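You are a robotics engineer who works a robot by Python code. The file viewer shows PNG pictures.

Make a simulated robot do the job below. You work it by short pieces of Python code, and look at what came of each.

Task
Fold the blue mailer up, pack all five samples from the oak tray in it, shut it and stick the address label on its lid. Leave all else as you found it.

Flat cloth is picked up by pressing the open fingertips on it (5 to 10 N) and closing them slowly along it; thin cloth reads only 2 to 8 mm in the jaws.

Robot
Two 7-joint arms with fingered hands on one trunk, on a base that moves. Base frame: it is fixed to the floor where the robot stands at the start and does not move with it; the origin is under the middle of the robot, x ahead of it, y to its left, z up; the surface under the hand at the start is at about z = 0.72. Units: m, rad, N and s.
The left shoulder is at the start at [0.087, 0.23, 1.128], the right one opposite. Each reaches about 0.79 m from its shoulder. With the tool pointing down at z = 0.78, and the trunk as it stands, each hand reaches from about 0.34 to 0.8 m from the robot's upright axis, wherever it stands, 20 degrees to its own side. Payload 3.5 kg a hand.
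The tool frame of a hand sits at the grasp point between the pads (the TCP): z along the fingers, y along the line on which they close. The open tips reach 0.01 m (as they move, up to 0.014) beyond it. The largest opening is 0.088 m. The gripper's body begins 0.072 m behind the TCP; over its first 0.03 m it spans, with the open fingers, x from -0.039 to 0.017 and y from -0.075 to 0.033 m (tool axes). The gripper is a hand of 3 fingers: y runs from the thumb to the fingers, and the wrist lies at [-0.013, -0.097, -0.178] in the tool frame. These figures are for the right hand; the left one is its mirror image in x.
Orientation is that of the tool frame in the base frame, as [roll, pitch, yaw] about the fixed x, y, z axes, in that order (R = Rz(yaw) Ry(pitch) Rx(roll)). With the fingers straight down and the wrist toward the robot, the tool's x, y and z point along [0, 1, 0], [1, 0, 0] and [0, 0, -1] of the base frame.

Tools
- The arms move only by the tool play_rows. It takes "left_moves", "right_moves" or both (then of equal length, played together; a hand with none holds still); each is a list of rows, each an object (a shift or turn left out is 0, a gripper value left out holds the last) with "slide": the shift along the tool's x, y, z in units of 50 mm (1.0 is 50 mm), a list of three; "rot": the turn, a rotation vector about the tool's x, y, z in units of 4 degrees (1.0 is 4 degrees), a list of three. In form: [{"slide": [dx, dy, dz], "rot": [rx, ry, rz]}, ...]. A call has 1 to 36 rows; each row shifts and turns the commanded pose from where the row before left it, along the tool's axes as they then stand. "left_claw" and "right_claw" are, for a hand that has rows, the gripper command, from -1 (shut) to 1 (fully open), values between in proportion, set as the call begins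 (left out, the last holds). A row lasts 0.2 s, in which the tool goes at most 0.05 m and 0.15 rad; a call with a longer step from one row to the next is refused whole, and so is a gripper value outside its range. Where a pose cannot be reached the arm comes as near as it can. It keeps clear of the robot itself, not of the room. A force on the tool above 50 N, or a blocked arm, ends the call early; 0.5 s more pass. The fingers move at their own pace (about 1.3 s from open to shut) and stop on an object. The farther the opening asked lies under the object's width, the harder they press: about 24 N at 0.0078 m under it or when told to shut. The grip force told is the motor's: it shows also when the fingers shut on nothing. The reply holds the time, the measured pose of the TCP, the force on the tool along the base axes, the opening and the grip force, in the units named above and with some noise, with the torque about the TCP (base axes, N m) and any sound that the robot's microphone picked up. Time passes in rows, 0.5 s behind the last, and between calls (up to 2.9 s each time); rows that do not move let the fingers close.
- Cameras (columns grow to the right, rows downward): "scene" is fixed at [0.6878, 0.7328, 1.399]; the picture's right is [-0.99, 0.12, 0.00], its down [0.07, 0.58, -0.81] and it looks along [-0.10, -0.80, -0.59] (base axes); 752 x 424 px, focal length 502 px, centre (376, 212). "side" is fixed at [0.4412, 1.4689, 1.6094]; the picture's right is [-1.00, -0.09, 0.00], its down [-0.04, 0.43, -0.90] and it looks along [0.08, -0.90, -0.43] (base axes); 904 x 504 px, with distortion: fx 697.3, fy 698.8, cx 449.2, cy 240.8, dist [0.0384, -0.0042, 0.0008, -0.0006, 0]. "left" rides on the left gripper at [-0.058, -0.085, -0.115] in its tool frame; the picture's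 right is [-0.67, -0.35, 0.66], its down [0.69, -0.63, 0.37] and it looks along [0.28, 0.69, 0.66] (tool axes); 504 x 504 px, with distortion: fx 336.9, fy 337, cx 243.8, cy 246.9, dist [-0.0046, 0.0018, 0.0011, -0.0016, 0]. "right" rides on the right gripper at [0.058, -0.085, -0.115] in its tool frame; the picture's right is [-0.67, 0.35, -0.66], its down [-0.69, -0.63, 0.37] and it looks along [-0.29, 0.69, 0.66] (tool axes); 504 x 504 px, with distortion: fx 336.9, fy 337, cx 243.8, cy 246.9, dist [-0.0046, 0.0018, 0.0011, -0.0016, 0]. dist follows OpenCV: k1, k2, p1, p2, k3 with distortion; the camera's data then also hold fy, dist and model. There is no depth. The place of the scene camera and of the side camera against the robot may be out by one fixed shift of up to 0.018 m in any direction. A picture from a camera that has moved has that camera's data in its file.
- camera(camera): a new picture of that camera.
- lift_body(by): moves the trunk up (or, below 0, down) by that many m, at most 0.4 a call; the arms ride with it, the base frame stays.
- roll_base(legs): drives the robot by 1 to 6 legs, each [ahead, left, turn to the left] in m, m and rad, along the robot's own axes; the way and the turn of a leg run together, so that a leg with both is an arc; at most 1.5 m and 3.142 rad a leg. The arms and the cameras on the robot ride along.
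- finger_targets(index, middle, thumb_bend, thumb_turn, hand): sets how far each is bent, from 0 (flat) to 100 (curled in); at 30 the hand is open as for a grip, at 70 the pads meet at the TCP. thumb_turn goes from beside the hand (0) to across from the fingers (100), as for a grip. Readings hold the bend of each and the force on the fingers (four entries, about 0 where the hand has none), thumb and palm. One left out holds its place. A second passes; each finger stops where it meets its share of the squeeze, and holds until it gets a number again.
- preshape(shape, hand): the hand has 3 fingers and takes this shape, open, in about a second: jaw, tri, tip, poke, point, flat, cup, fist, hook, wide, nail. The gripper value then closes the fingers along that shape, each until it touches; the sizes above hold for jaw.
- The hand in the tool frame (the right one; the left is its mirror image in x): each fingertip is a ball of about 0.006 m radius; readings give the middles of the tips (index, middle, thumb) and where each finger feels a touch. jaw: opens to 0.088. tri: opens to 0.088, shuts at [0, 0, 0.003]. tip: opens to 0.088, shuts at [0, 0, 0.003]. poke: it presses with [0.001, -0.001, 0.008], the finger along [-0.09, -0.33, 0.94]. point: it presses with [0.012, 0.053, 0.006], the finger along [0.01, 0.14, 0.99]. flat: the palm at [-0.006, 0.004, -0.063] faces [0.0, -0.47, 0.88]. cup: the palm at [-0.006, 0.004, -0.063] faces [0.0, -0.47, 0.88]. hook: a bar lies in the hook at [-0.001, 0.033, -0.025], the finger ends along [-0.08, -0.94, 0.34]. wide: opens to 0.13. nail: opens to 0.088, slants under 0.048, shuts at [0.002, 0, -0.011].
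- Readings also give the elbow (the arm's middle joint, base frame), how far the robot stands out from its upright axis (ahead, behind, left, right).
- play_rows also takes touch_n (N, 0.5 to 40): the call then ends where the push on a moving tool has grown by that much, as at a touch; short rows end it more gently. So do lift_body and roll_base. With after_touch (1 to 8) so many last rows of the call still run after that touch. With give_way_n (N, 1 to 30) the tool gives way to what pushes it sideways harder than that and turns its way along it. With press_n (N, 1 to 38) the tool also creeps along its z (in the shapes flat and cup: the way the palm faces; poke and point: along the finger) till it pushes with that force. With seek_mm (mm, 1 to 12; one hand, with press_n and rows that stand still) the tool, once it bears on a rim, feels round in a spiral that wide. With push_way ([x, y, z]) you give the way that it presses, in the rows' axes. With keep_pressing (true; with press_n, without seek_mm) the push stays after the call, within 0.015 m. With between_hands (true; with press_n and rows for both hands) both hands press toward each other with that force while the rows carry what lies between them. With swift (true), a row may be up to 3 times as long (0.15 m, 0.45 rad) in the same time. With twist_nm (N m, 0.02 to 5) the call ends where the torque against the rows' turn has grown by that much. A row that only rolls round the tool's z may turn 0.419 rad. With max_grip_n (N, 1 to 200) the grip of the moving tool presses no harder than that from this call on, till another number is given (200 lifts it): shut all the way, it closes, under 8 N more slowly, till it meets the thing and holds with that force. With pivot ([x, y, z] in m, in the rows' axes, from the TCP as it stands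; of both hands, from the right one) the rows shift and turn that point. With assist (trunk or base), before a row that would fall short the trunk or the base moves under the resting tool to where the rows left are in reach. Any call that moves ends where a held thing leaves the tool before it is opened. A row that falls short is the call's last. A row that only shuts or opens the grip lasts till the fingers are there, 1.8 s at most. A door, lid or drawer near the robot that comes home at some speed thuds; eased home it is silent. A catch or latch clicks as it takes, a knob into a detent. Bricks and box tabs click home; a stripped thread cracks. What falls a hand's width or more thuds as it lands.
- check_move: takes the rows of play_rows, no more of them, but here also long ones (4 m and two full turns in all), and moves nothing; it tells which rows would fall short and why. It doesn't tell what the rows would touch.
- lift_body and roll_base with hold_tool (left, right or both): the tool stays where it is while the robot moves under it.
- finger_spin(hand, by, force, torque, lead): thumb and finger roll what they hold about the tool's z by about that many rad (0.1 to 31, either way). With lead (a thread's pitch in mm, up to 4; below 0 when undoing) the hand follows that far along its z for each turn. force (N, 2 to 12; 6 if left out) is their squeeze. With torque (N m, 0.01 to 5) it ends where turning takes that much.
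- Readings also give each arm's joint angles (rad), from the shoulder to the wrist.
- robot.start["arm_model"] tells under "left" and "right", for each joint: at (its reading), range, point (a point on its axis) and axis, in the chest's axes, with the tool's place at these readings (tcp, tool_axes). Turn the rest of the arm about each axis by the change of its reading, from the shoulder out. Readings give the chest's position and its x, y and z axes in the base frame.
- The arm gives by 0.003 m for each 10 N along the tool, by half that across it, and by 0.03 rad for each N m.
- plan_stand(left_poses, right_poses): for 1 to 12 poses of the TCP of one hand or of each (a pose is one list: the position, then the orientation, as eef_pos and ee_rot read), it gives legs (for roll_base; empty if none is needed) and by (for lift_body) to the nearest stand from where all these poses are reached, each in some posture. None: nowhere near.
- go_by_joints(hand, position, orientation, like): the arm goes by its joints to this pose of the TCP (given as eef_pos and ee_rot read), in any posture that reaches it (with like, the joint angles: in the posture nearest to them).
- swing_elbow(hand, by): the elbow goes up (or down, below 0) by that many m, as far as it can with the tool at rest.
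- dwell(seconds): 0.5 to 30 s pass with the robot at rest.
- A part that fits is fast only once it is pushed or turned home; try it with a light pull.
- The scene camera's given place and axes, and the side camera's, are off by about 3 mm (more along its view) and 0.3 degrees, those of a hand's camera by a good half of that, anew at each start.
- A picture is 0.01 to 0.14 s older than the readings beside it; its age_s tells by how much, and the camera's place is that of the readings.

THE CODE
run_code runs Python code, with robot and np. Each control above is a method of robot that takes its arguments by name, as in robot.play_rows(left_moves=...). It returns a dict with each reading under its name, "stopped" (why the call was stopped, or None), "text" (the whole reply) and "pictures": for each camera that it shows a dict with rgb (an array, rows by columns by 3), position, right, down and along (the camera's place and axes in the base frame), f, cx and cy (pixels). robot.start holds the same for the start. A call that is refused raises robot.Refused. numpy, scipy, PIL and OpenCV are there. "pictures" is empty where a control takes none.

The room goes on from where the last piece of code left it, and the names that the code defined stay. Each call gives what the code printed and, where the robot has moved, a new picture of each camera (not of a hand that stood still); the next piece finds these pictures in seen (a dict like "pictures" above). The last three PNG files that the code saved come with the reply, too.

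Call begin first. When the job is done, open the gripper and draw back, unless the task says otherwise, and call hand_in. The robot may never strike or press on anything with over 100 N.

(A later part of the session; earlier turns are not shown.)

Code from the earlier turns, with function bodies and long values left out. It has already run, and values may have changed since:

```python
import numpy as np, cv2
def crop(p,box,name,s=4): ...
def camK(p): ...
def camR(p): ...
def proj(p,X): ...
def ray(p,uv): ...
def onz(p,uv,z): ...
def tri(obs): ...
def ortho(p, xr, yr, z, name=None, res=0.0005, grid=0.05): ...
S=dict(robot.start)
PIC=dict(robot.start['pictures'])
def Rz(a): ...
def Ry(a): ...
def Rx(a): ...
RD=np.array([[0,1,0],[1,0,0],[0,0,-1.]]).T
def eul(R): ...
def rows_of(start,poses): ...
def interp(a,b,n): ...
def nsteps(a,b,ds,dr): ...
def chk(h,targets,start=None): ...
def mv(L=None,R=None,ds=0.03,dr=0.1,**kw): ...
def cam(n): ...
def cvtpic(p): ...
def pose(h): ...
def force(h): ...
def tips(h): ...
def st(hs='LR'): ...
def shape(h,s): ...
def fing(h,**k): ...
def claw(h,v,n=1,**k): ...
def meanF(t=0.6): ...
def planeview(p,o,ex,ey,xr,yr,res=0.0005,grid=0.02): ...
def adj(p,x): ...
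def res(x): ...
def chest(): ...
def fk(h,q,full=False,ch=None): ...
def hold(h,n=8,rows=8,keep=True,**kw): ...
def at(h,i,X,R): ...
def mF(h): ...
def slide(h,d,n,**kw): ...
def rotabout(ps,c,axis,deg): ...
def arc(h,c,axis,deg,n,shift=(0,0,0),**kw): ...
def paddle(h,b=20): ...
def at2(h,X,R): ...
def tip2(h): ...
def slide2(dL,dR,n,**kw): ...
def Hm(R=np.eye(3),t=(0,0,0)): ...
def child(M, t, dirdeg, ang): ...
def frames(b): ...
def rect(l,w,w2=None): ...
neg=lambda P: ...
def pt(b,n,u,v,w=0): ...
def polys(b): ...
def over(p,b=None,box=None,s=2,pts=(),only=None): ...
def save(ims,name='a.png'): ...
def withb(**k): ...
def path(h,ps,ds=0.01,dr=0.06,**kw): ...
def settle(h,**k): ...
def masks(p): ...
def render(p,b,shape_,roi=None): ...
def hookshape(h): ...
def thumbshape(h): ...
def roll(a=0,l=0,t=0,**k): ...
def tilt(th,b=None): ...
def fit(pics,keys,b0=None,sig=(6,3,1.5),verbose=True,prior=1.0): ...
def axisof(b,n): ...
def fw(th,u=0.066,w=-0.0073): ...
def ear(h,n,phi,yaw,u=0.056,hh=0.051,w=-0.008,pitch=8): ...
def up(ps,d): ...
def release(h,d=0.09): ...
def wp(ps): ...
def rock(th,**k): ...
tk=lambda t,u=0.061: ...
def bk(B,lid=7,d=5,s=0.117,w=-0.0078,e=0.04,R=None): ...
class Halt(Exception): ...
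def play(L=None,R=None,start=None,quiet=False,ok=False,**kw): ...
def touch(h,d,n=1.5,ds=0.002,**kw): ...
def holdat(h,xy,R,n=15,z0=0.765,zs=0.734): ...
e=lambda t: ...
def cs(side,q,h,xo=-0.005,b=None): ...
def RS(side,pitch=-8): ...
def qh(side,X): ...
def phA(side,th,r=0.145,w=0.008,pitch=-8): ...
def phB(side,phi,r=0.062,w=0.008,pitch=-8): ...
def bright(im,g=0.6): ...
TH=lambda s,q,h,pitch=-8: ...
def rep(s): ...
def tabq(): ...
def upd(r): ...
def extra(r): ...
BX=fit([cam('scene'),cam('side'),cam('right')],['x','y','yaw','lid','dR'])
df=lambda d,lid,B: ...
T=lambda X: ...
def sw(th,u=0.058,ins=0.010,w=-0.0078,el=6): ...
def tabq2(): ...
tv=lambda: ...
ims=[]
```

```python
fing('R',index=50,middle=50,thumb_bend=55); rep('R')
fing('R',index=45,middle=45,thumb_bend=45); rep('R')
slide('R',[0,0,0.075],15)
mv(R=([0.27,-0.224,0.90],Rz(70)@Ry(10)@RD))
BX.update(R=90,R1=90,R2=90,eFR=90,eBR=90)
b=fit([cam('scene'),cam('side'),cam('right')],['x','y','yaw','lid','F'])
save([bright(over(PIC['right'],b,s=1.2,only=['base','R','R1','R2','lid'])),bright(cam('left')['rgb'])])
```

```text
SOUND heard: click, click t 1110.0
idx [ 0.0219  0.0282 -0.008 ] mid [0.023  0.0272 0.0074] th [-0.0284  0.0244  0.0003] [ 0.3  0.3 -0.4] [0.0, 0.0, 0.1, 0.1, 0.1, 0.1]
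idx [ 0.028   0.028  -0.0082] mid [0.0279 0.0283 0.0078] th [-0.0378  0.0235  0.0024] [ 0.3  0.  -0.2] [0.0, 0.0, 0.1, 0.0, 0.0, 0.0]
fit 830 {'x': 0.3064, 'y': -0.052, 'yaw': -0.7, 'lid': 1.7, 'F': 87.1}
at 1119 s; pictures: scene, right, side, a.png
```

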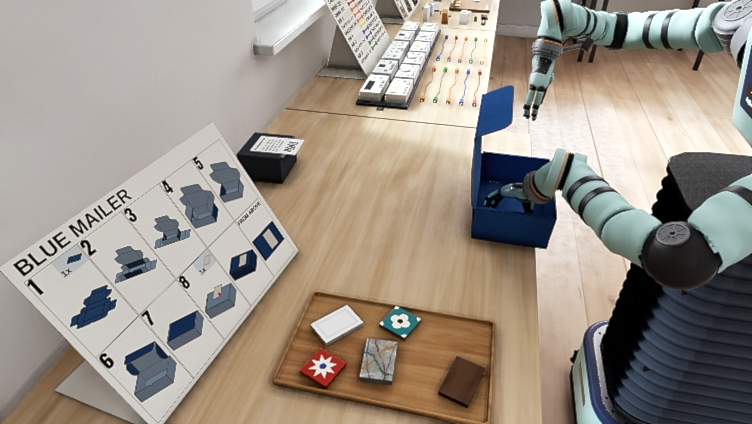

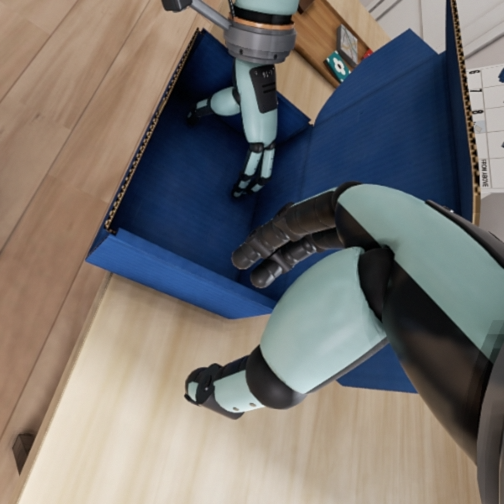

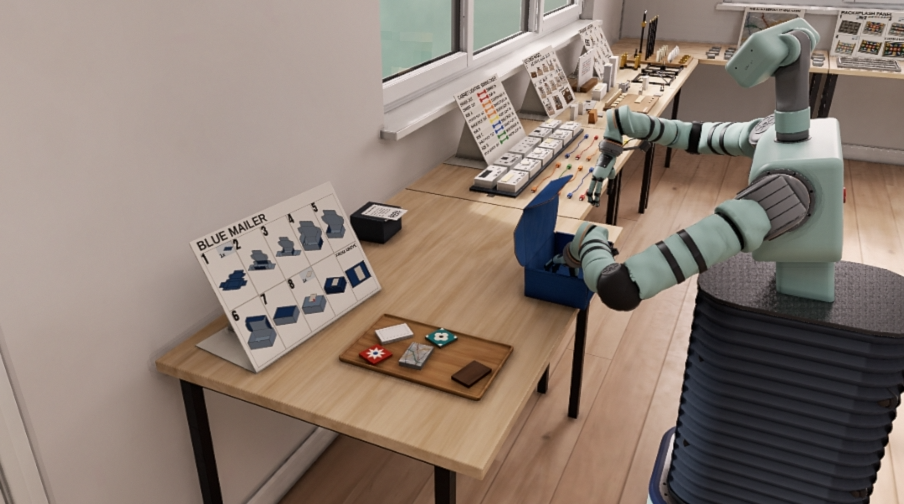

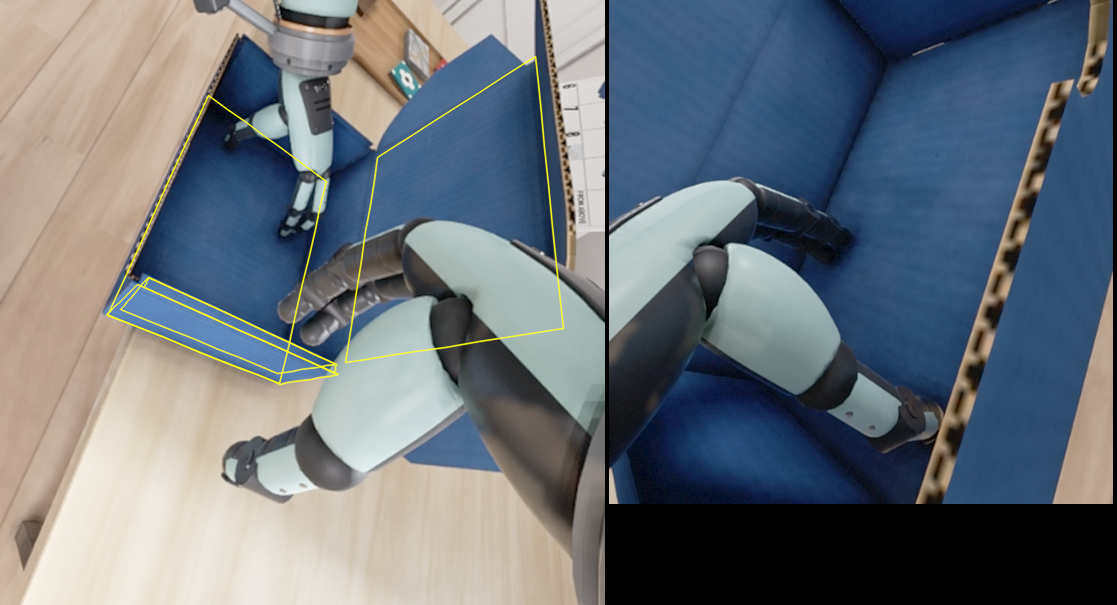

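```python
BX.update(x=0.304,y=-0.0515,yaw=-0.7,B=87,lid=1)
i0=cam('left')['rgb'].copy()
shape('R','poke'); meanF(0.6)
Rp=RS('R',0)
mv(R=at('R',0,cs('R',0.004,0.11,xo=0.0),Rp),ds=0.02)
mv(R=at('R',0,cs('R',0.004,0.096,xo=0.0),Rp),ds=0.01)
touch('R',[0,0,-0.015],n=1.5,ds=0.001); rep('R')
save([bright(cam('right')['rgb'])],'b.png')
hold('R',8,keep=False); rep('R')
i1=cam('left')['rgb'].copy()
hold('R',16,keep=False); rep('R')
i15=cam('left')['rgb'].copy()
slide('R',[0,0,0.02],8); rep('R')
i2=cam('left')['rgb'].copy()
save(np.vstack([bright(cv2.resize(i[:70,250:490],None,fx=4,fy=4,interpolation=cv2.INTER_CUBIC)) for i in (i0,i1,i15,i2)]))
```

```text
>> stopped in row 13 (right hand): touch
idx [ 0.0034  0.0861 -0.0001] mid [0.0002 0.1286 0.0093] th [ 0.0005  0.1231 -0.0027] [ 0.3  0.1 -0.2] [0.3, 0.1, 0.0, 0.0, 0.0, 0.1]
idx [0.002  0.0852 0.0012] mid [-0.0006  0.1275  0.0101] th [-0.0008  0.1241 -0.0018] [-2.   2.4  7.5] [11.0, 0.0, 0.1, 0.0, 0.1, 0.1]
idx [0.0024 0.0843 0.0001] mid [-0.0005  0.1266  0.0089] th [-0.0007  0.1232 -0.003 ] [-2.9  3.6 16.5] [17.3, 0.0, 0.0, 0.1, 0.0, 0.1]
idx [-0.0007  0.0958  0.0011] mid [-0.0033  0.1381  0.0099] th [-0.0035  0.1347 -0.002 ] [-0.2 -0.3 -0.2] [0.1, 0.0, 0.0, 0.1, 0.0, 0.0]
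at 1139 s; pictures: scene, right, side, b.png, a.png
```

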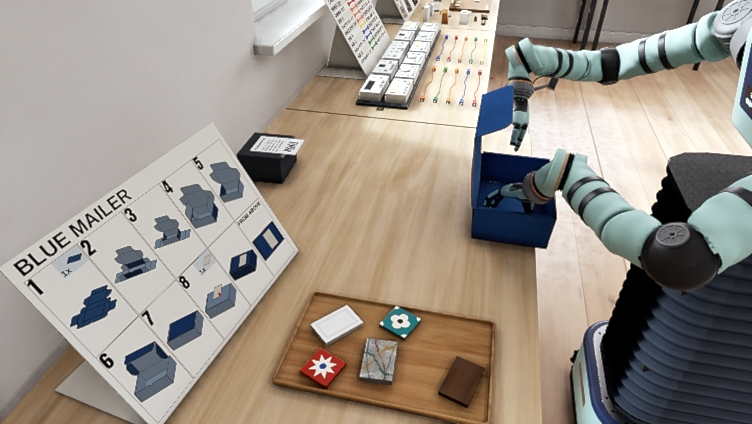

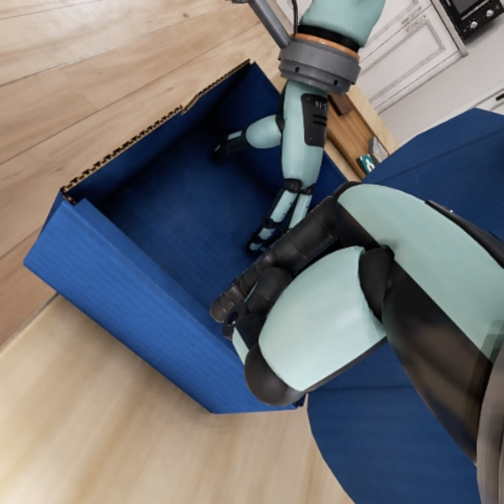

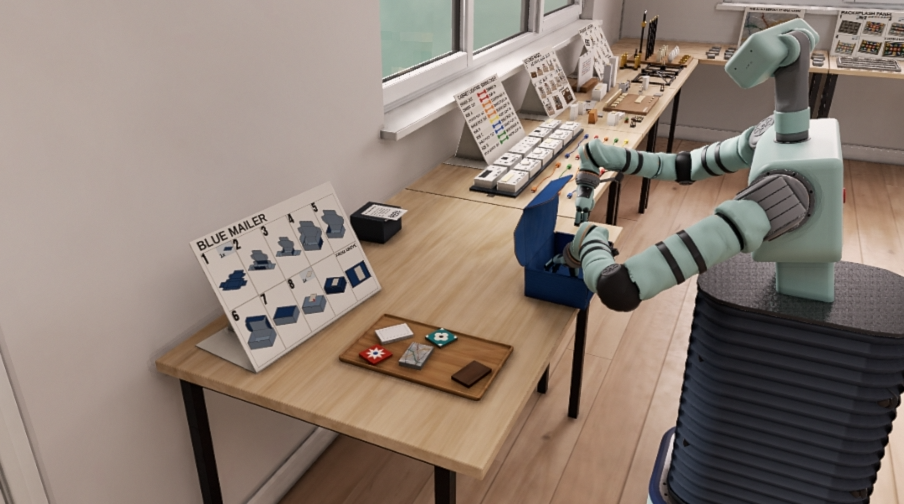

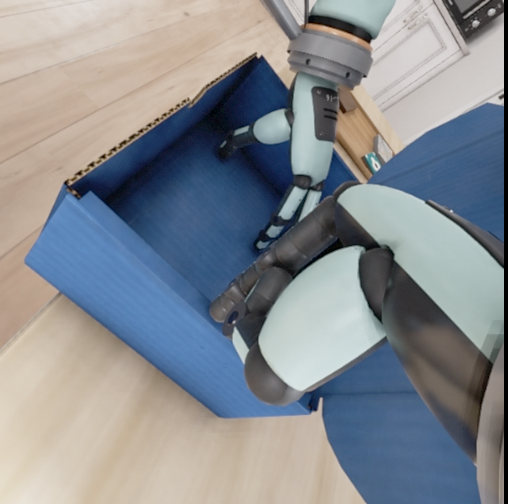

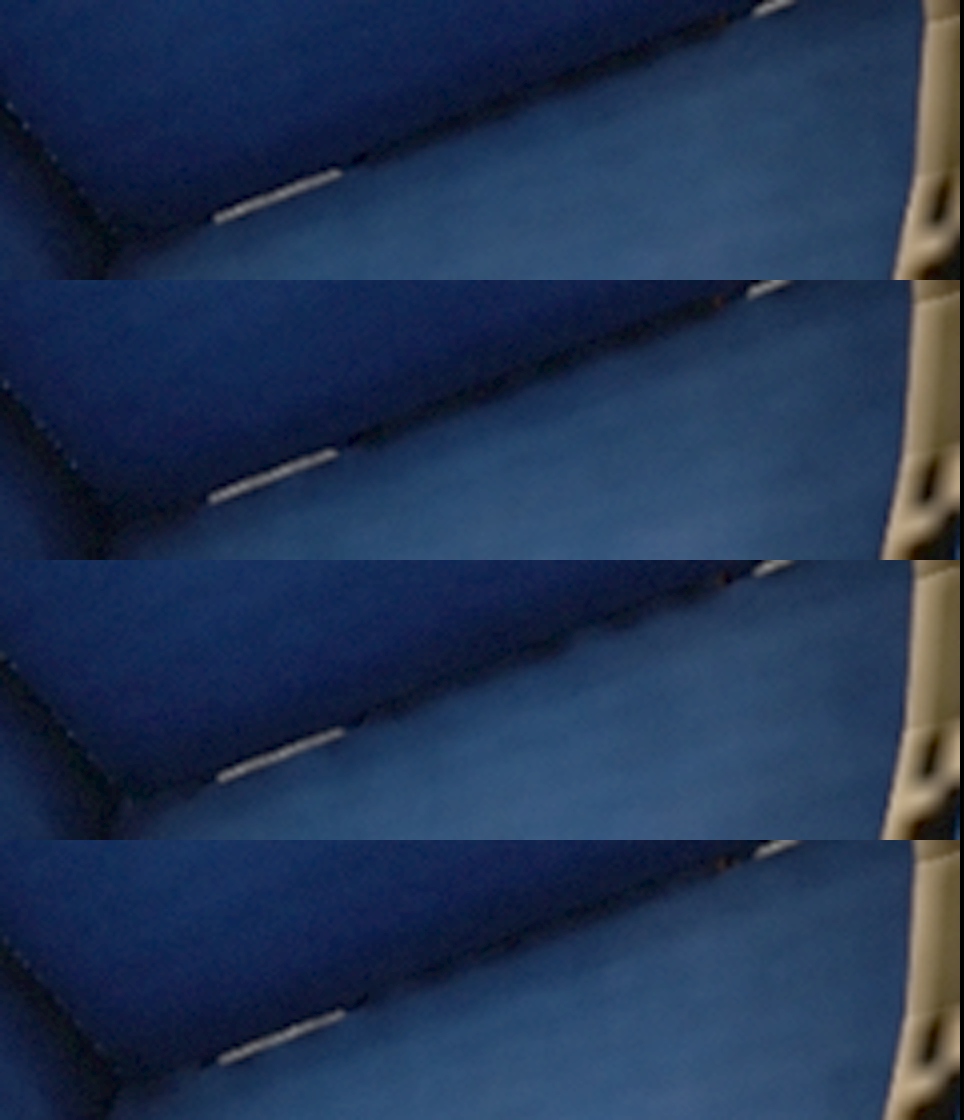

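```python
mv(R=at('R',0,cs('R',0.0075,0.094,xo=0.0),Rp),ds=0.005); rep('R')
touch('R',[0,0,-0.012],n=1.5,ds=0.001); rep('R')
save([bright(cam('right')['rgb'])],'b.png')
hold('R',8,keep=False); rep('R')
i1=cam('left')['rgb'].copy()
hold('R',16,keep=False); rep('R')
i15=cam('left')['rgb'].copy()
save(np.vstack([bright(cv2.resize(i[:70,250:490],None,fx=4,fy=4,interpolation=cv2.INTER_CUBIC)) for i in (i1,i15)]))
```

```text
idx [ 0.0068  0.0948 -0.0005] mid [0.0042 0.1371 0.0083] th [ 0.004   0.1337 -0.0036] [0.3 0.1 0.4] [0.1, 0.0, 0.1, 0.0, 0.0, 0.0]
idx [ 0.0084  0.0831 -0.002 ] mid [0.0058 0.1254 0.0068] th [ 0.0056  0.122  -0.0051] [0.4 0.9 0.5] [1.2, 0.1, 0.0, 0.0, 0.0, 0.0]
idx [0.0091 0.076  0.0011] mid [0.0044 0.1182 0.0092] th [ 0.0042  0.1148 -0.0027] [-0.3  5.2  2.8] [6.6, 0.0, 0.1, 0.0, 0.0, 0.0]
idx [0.0096 0.0676 0.0017] mid [0.0043 0.11   0.0094] th [ 0.0041  0.1066 -0.0025] [-0.4 12.2  7. ] [12.2, 0.0, 0.0, 0.1, 0.0, 0.0]
at 1152 s; pictures: scene, right, side, b.png, a.png
```

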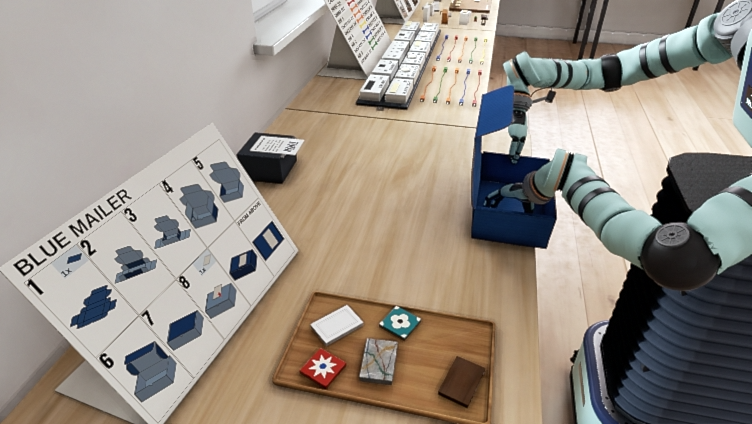

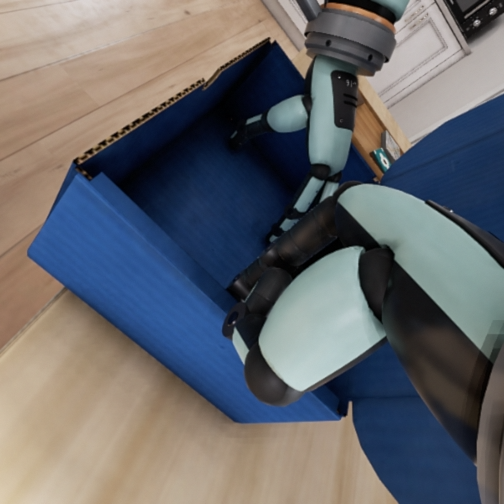

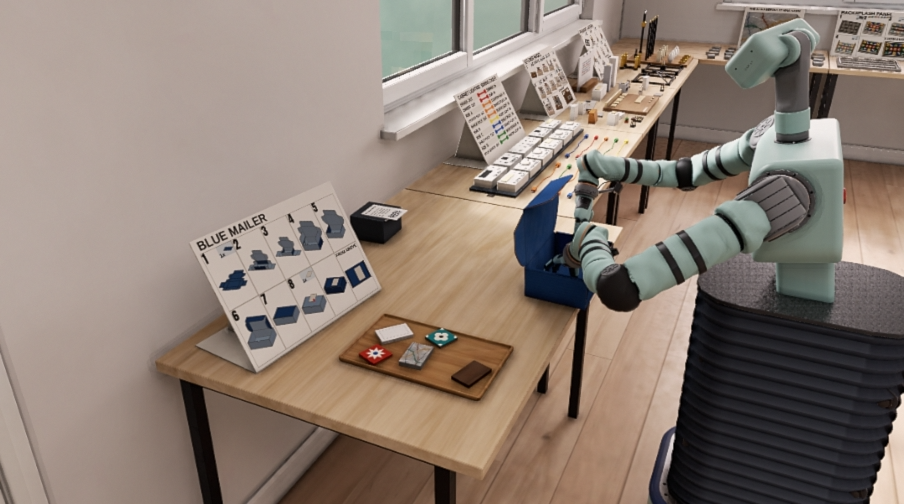

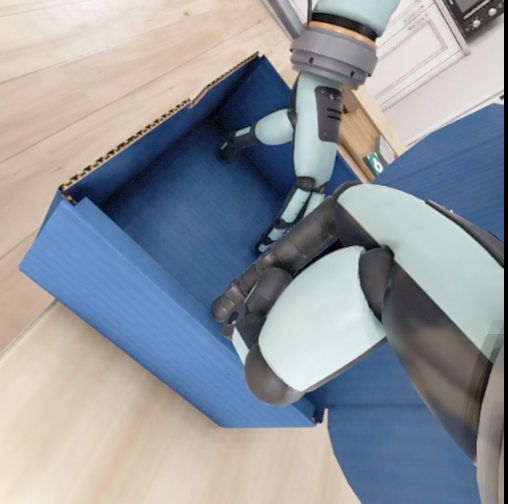

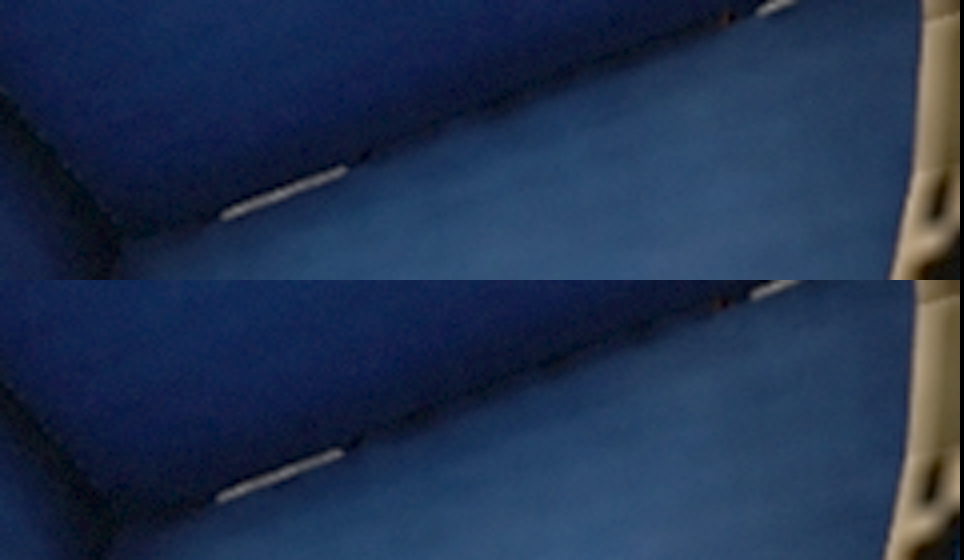

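```python
slide('R',[0,0.013,0.002],6); slide('R',[0,0,0.04],8); rep('R')
shape('R','jaw')
mv(R=([0.30,-0.20,0.88],Rz(70)@Ry(0)@RD))
b=fit([cam('scene'),cam('side'),cam('right')],['x','y','yaw','lid','R'])
pl=cam('left')
save([bright(over(PIC['right'],b,s=1.6,only=['base','R1'])),bright(over(pl,b,s=1.6,only=['base']))])
save([bright(over(PIC['right'],None,(60,180,330,360),s=4))],'b.png')
```

```text
idx [0.0134 0.108  0.0008] mid [0.0123 0.1491 0.0096] th [ 0.0121  0.1457 -0.0023] [0.2 0.2 0.4] [0.1, 0.0, 0.0, 0.0, 0.0, 0.1]
fit 673 {'x': 0.3043, 'y': -0.0541, 'yaw': -1.2, 'lid': -0.2, 'R': 95.0}
at 1162 s; pictures: scene, right, side, a.png, b.png
```

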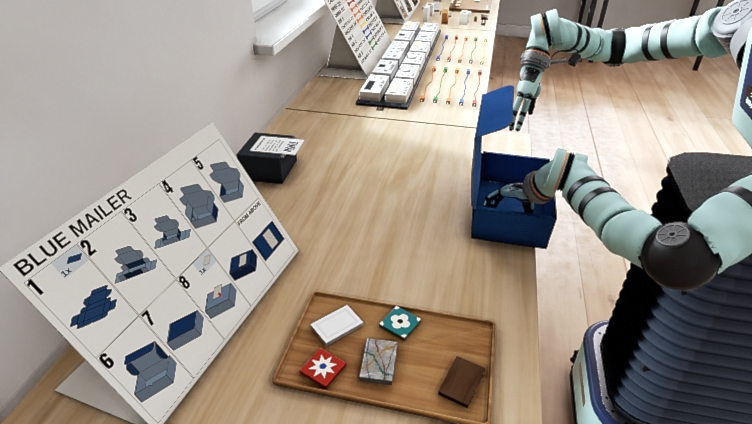

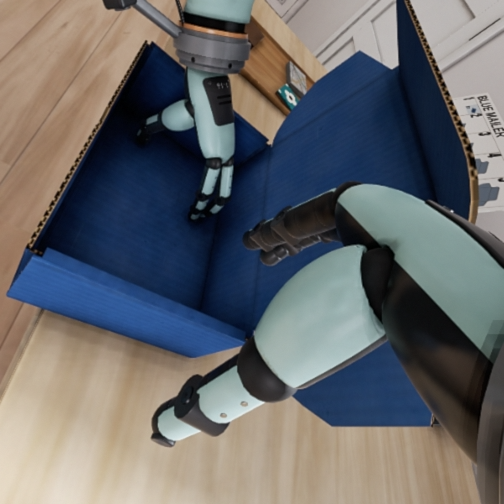

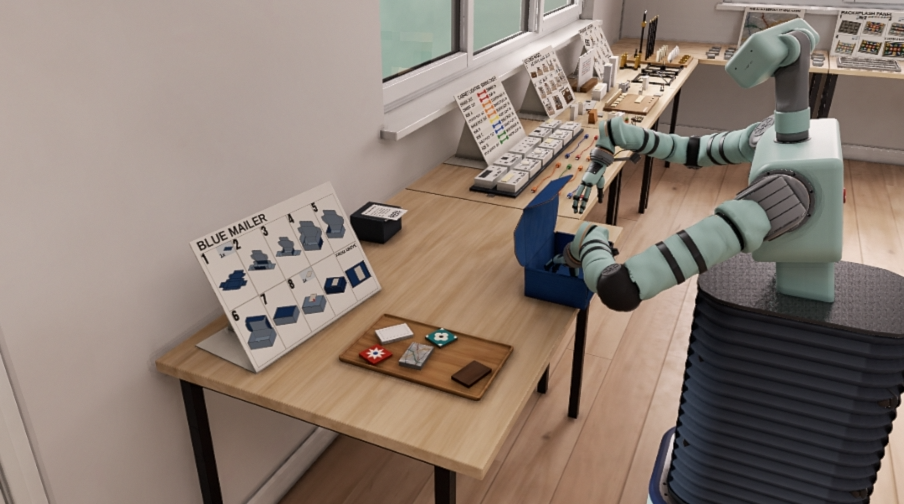

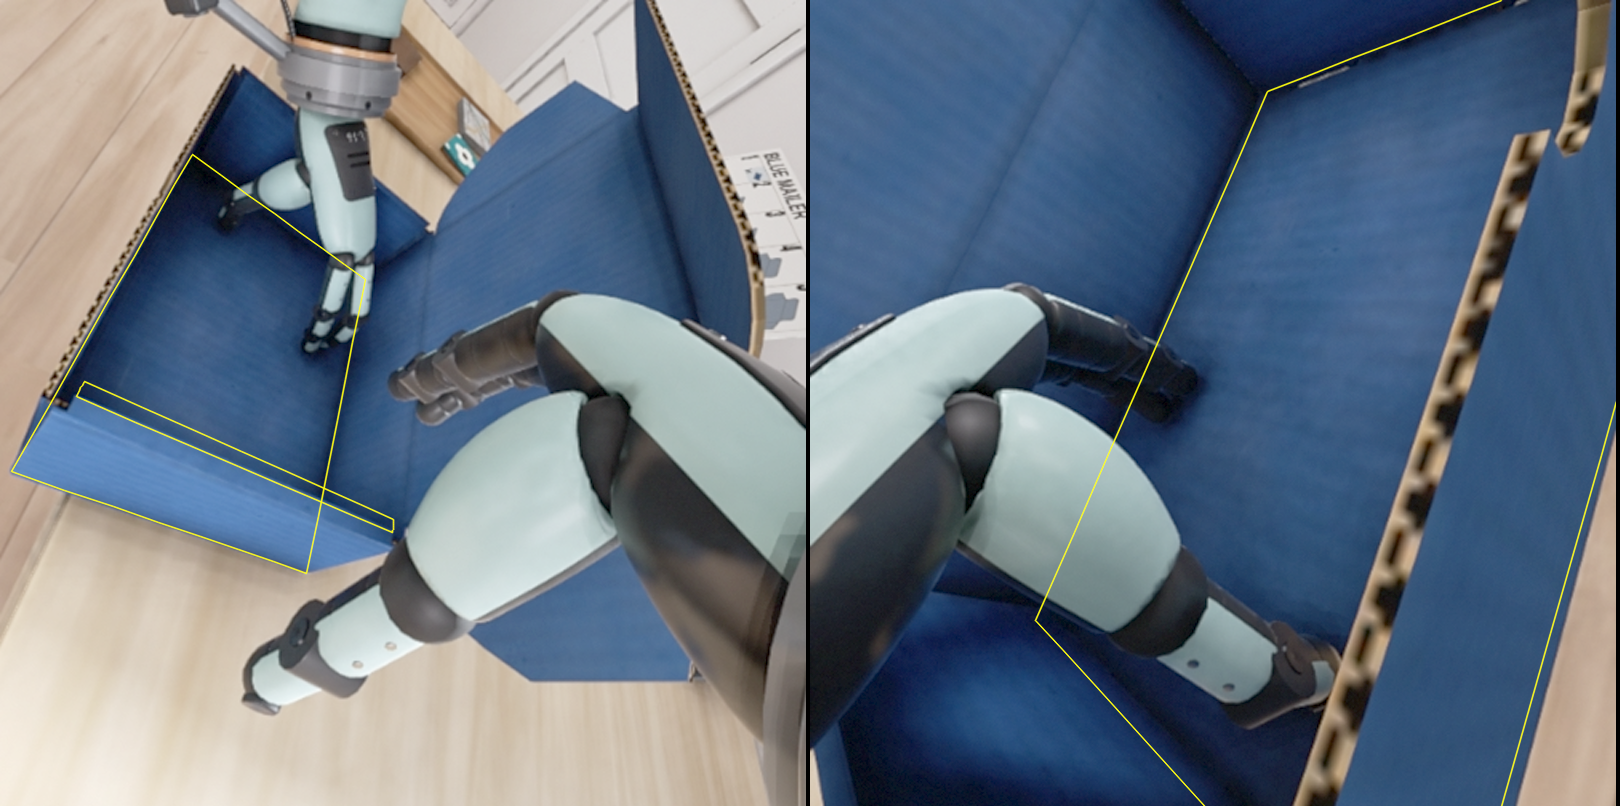

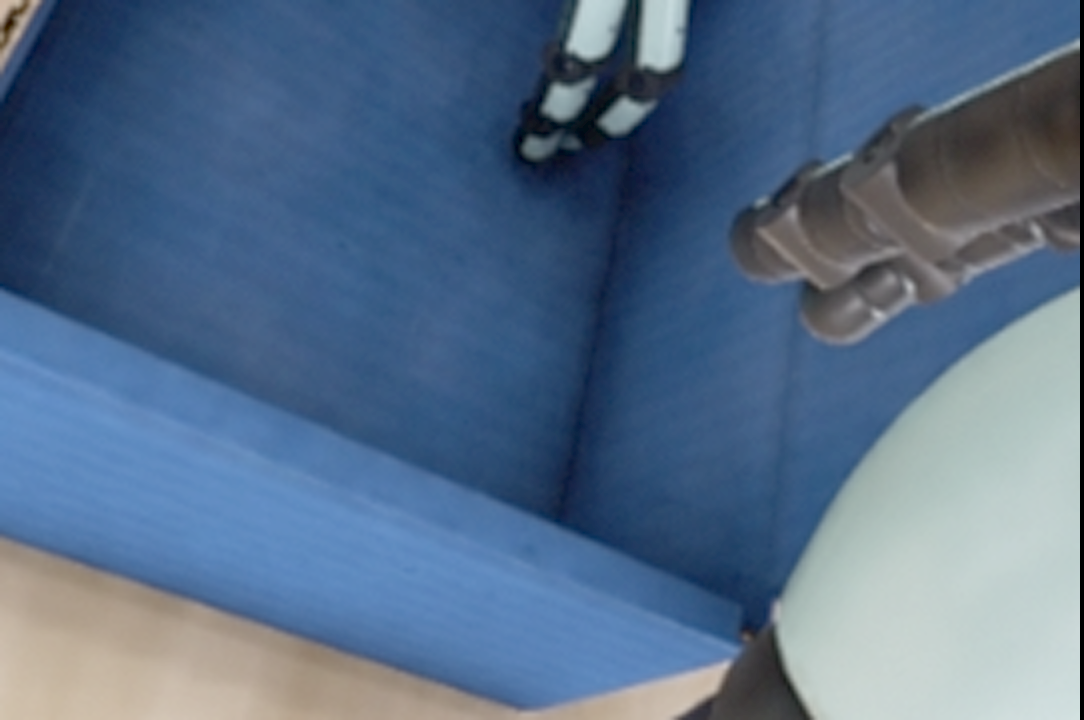

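```python
BX.update(x=0.3043,y=-0.0541,yaw=-1.2,lid=0)
p=PIC['right']
for uv in [(60,252),(60,266),(245,331),(240,341)]: print(uv,qh('R',onz(p,[uv],0.7995)[0]))
ims=[cam('left')['rgb'].astype(float) for i in range(4)]; m=np.mean(ims,0).astype(np.uint8)
save(np.vstack([bright(cv2.resize(i[:80,270:470],None,fx=6,fy=6,interpolation=cv2.INTER_CUBIC)) for i in (i15,m)]))
```

```text
(60, 252) [ 0.0071  0.0795 -0.0673]
(60, 266) [-0.0006  0.0795 -0.0641]
(245, 331) [0.0077 0.0795 0.0732]
(240, 341) [-0.0014  0.0795  0.0695]
at 1164 s; pictures: a.png
```

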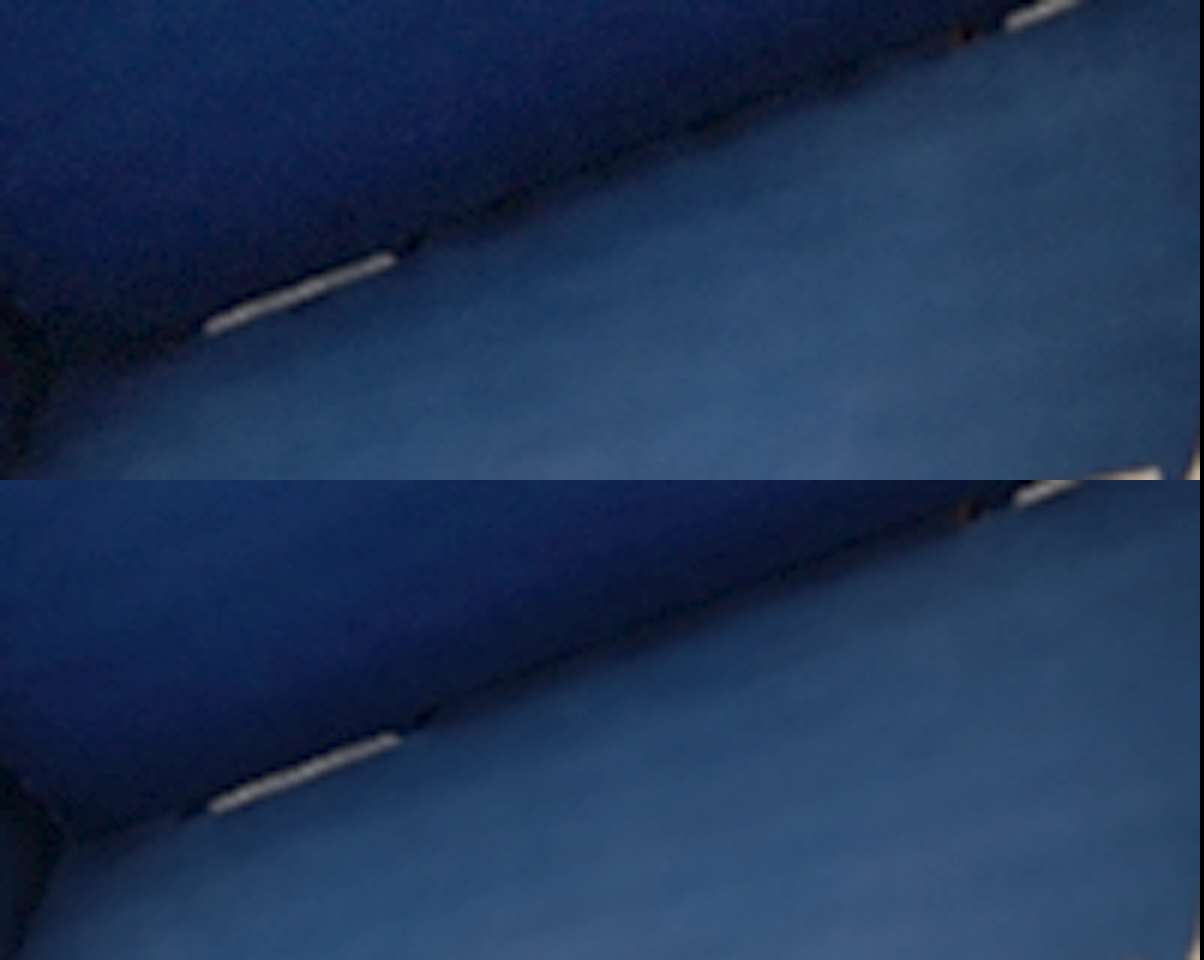

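```python
shape('R','poke'); meanF(0.6)
Rp=RS('R',-15)
mv(R=at('R',0,cs('R',0.0045,0.11,xo=0.0),Rp),ds=0.02)
mv(R=at('R',0,cs('R',0.0045,0.092,xo=0.0),Rp),ds=0.006); rep('R')
touch('R',[0,0,-0.010],n=1.5,ds=0.001); rep('R')
save([bright(cam('right')['rgb'])],'b.png')
ims=[]
zv=lambda:bright(cv2.resize(cam('left')['rgb'][:70,250:490],None,fx=4,fy=4,interpolation=cv2.INTER_CUBIC))
dn=list(map(float,Rp.T@[0,0,-1]))
for n in (8,16,24):
    hold('R',n,keep=False,push_way=dn); rep('R'); ims.append(zv())
    if qh('R',tips('R')[0])[1]<0.080: break
save(np.vstack(ims))
```

```text
idx [0.003  0.0915 0.001 ] mid [-0.0122  0.1314  0.0092] th [-0.0111  0.1261 -0.0026] [0.1 0.  0.1] [0.0, 0.0, 0.0, 0.1, 0.1, 0.1]
  >> stopped in row 9 (right hand): touch
idx [0.002  0.0849 0.0014] mid [-0.0132  0.1248  0.0096] th [-0.0121  0.1195 -0.0022] [-0.2 -0.1  0.4] [0.7, 0.0, 0.0, 0.0, 0.0, 0.1]
idx [0.0009 0.0853 0.0012] mid [-0.0129  0.1255  0.009 ] th [-0.0118  0.1202 -0.0027] [ 0.5 -0.2  8.2] [8.0, 0.0, 0.1, 0.1, 0.1, 0.1]
idx [0.0029 0.0845 0.0002] mid [-0.0124  0.1253  0.0091] th [-0.0113  0.12   -0.0027] [ 0.6  0.1 15. ] [14.7, 0.0, 0.1, 0.0, 0.0, 0.0]
idx [ 0.0036  0.0849 -0.0005] mid [-0.0119  0.1257  0.0084] th [-0.0108  0.1204 -0.0034] [-1.9  0.4 23.4] [23.6, 0.1, 0.0, 0.1, 0.0, 0.0]
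at 1182 s; pictures: scene, right, side, b.png, a.png
```

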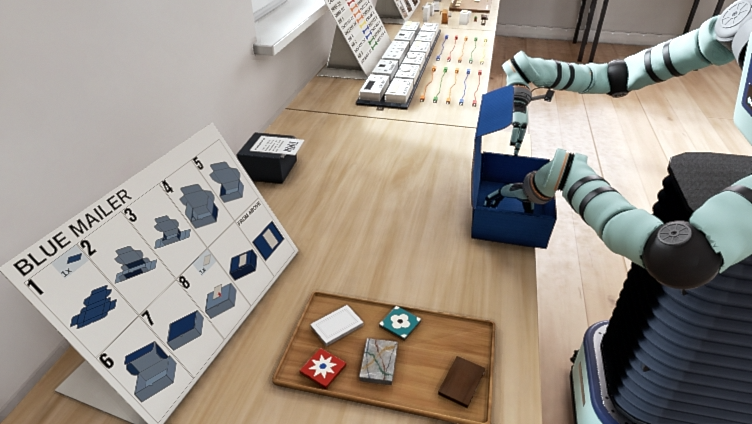

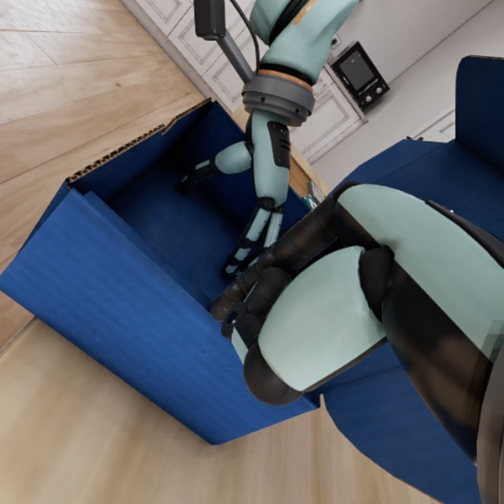

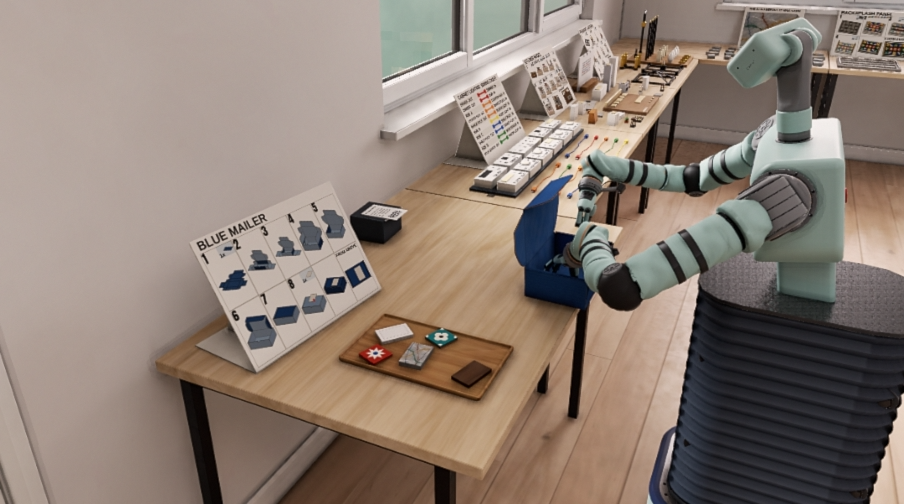

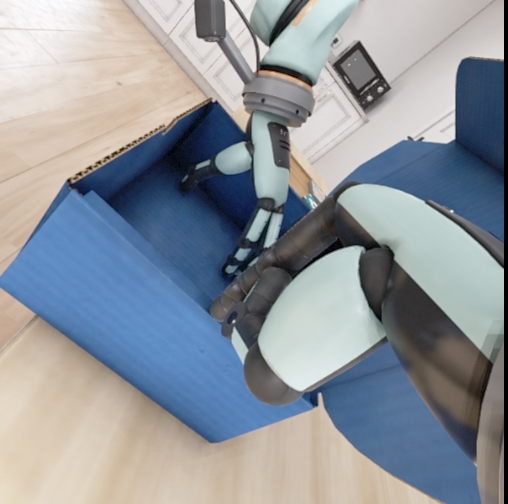

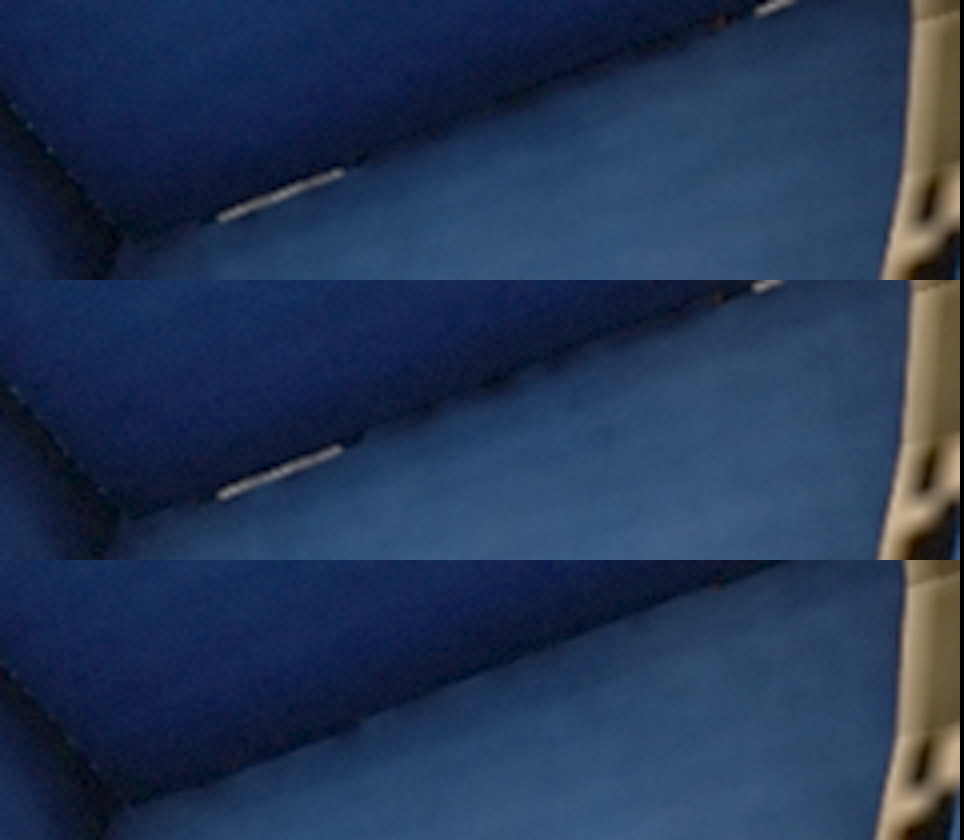

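```python
slide('R',[0,0,0.025],8); slide('R',[0,0,0.02],3); rep('R'); i1=zv()
shape('R','jaw')
mv(R=([0.28,-0.20,0.89],Rz(60)@Ry(0)@RD))
release('L',0.13)
mv(L=([0.27,0.10,0.89],Rz(-60)@RD))
BX=fit([cam('scene'),cam('side'),cam('right'),cam('left')],['x','y','yaw','lid','dL','dR','tuck'])
save(i1,'b.png')
save([bright(over(PIC['left'],None,s=1.6)),bright(over(PIC['right'],None,s=1.6))])
```

```text
idx [0.0012 0.1193 0.0017] mid [-0.0121  0.1579  0.0102] th [-0.0111  0.1525 -0.0016] [-0.1 -0.1  0.1] [0.0, 0.0, 0.1, 0.1, 0.0, 0.0]
fit 1293 {'x': 0.3045, 'y': -0.0537, 'yaw': -0.4, 'lid': -1.5, 'dL': 1.1, 'dR': -4.9, 'tuck': 69.3}
at 1197 s; pictures: scene, right, left, side, b.png, a.png
```

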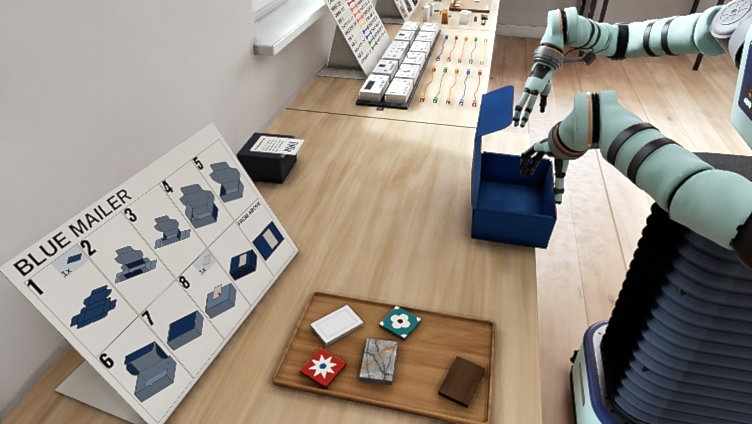

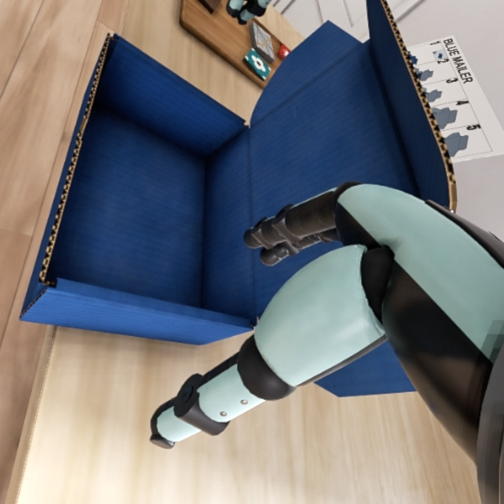

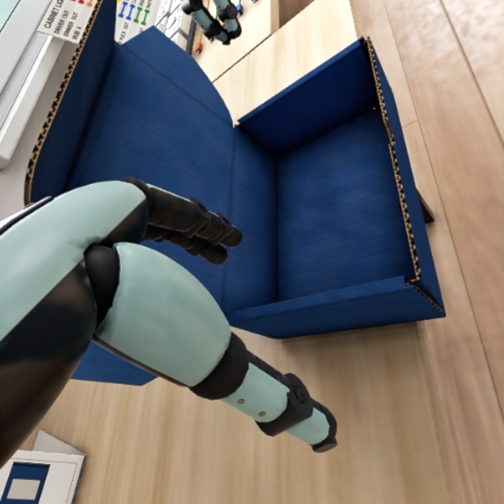

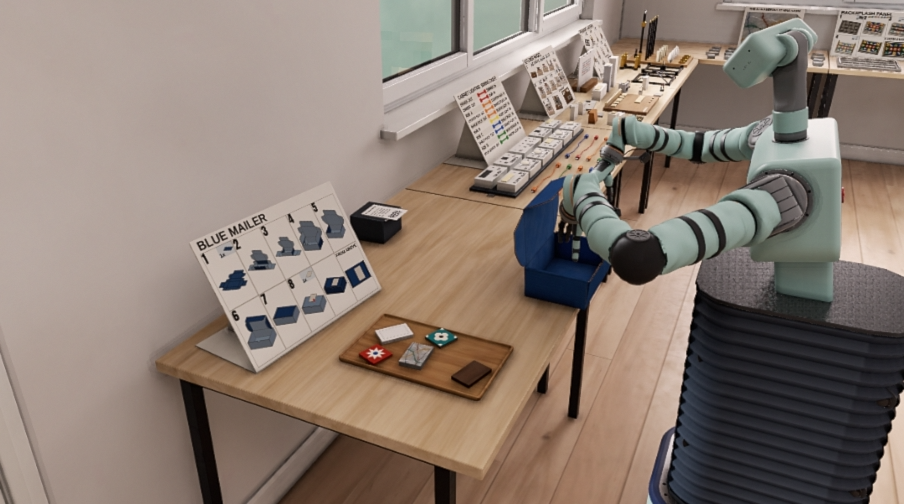

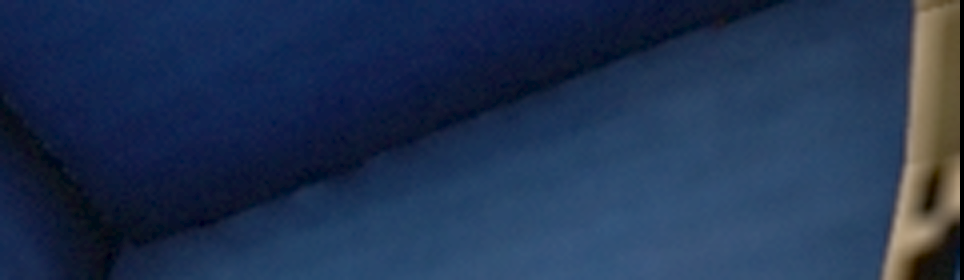

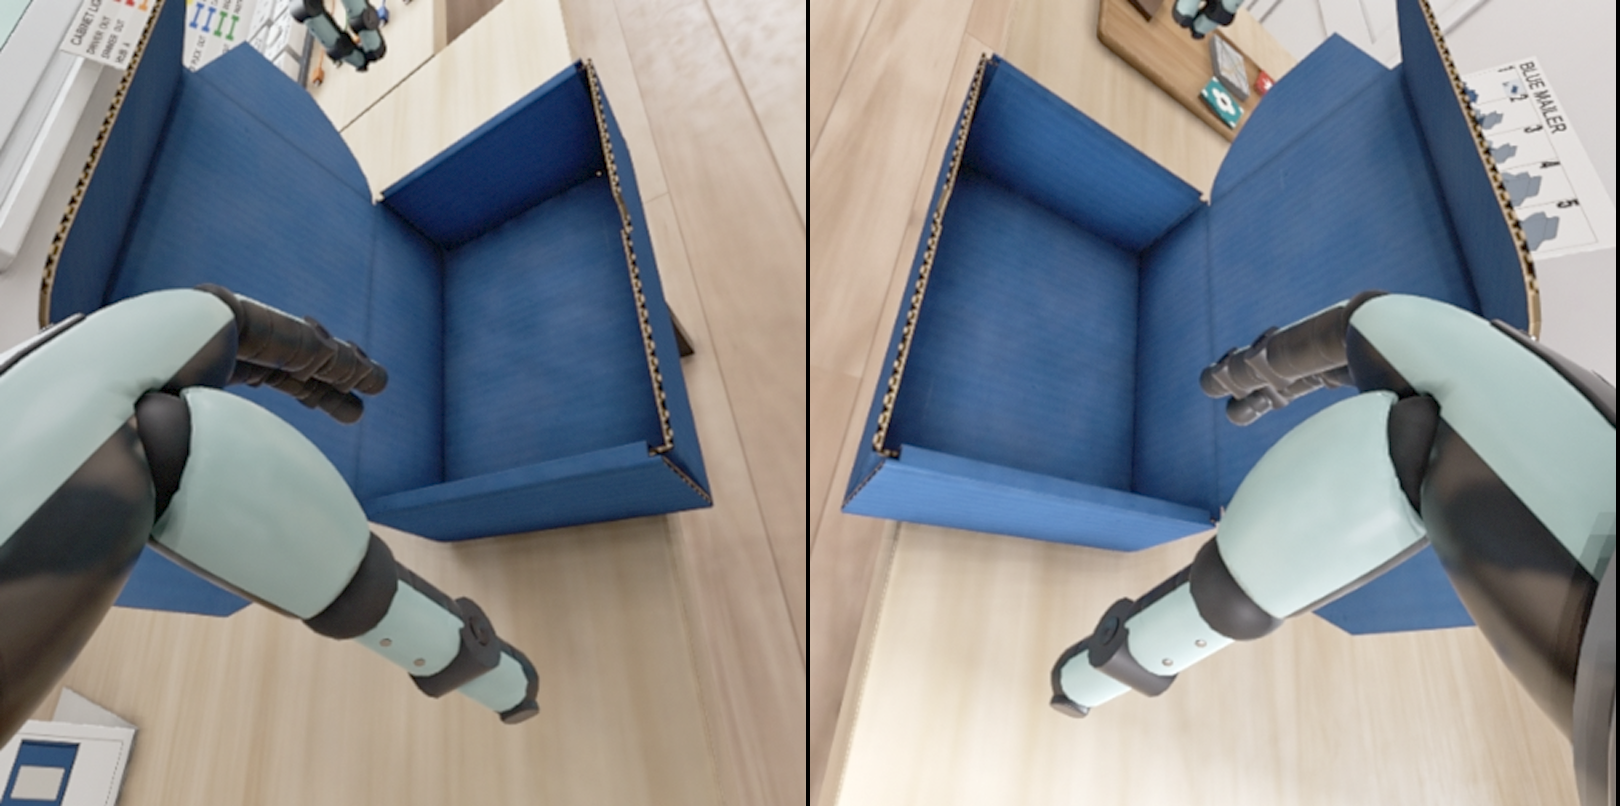

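```python
mv(L=([0.30,0.24,0.88],Rz(-20)@RD))
mv(R=([0.235,-0.13,0.87],Rz(25)@RD))
claw('R',0.0,5)
R0=Rz(BX['yaw'])@RD
X=pt(BX,'F',0.05,0.0); print(X)
print(chk('R',[(X+[0,0,0.07],R0),(X,R0),(X+[0.12,0,0],R0)]).split('\n')[0])
mv(R=(X+[0,0,0.07],R0)); mv(R=(X,R0),ds=0.01,touch_n=3)
claw('R',-1,8,max_grip_n=10); st('R'); print(S['right_gripper_force'],S['right_fingertips'])
save([over(cam('right'),BX,s=1),over(cam('left'),BX,s=1)])
```

```text
[ 0.2261 -0.0531  0.7712]
every row is in reach
R [ 0.2263 -0.0536  0.7713] z [-0. -0. -1.] y [ 1.   -0.01 -0.  ] F [-0.4 -0.9  0.4] w 0.0 jaw ff [7.6, 1.1, 0.0, 0.0, 8.8, 0.1] q [ 1.08  0.47 -1.19  2.03  1.09 -2.18  2.3 ]
10.1 [[0.0036, 0.0019, 0.0033], [-0.0087, 0.0028, 0.002], [-0.0001, -0.0088, 0.0015]]
at 1211 s; pictures: scene, right, left, side, a.png
```

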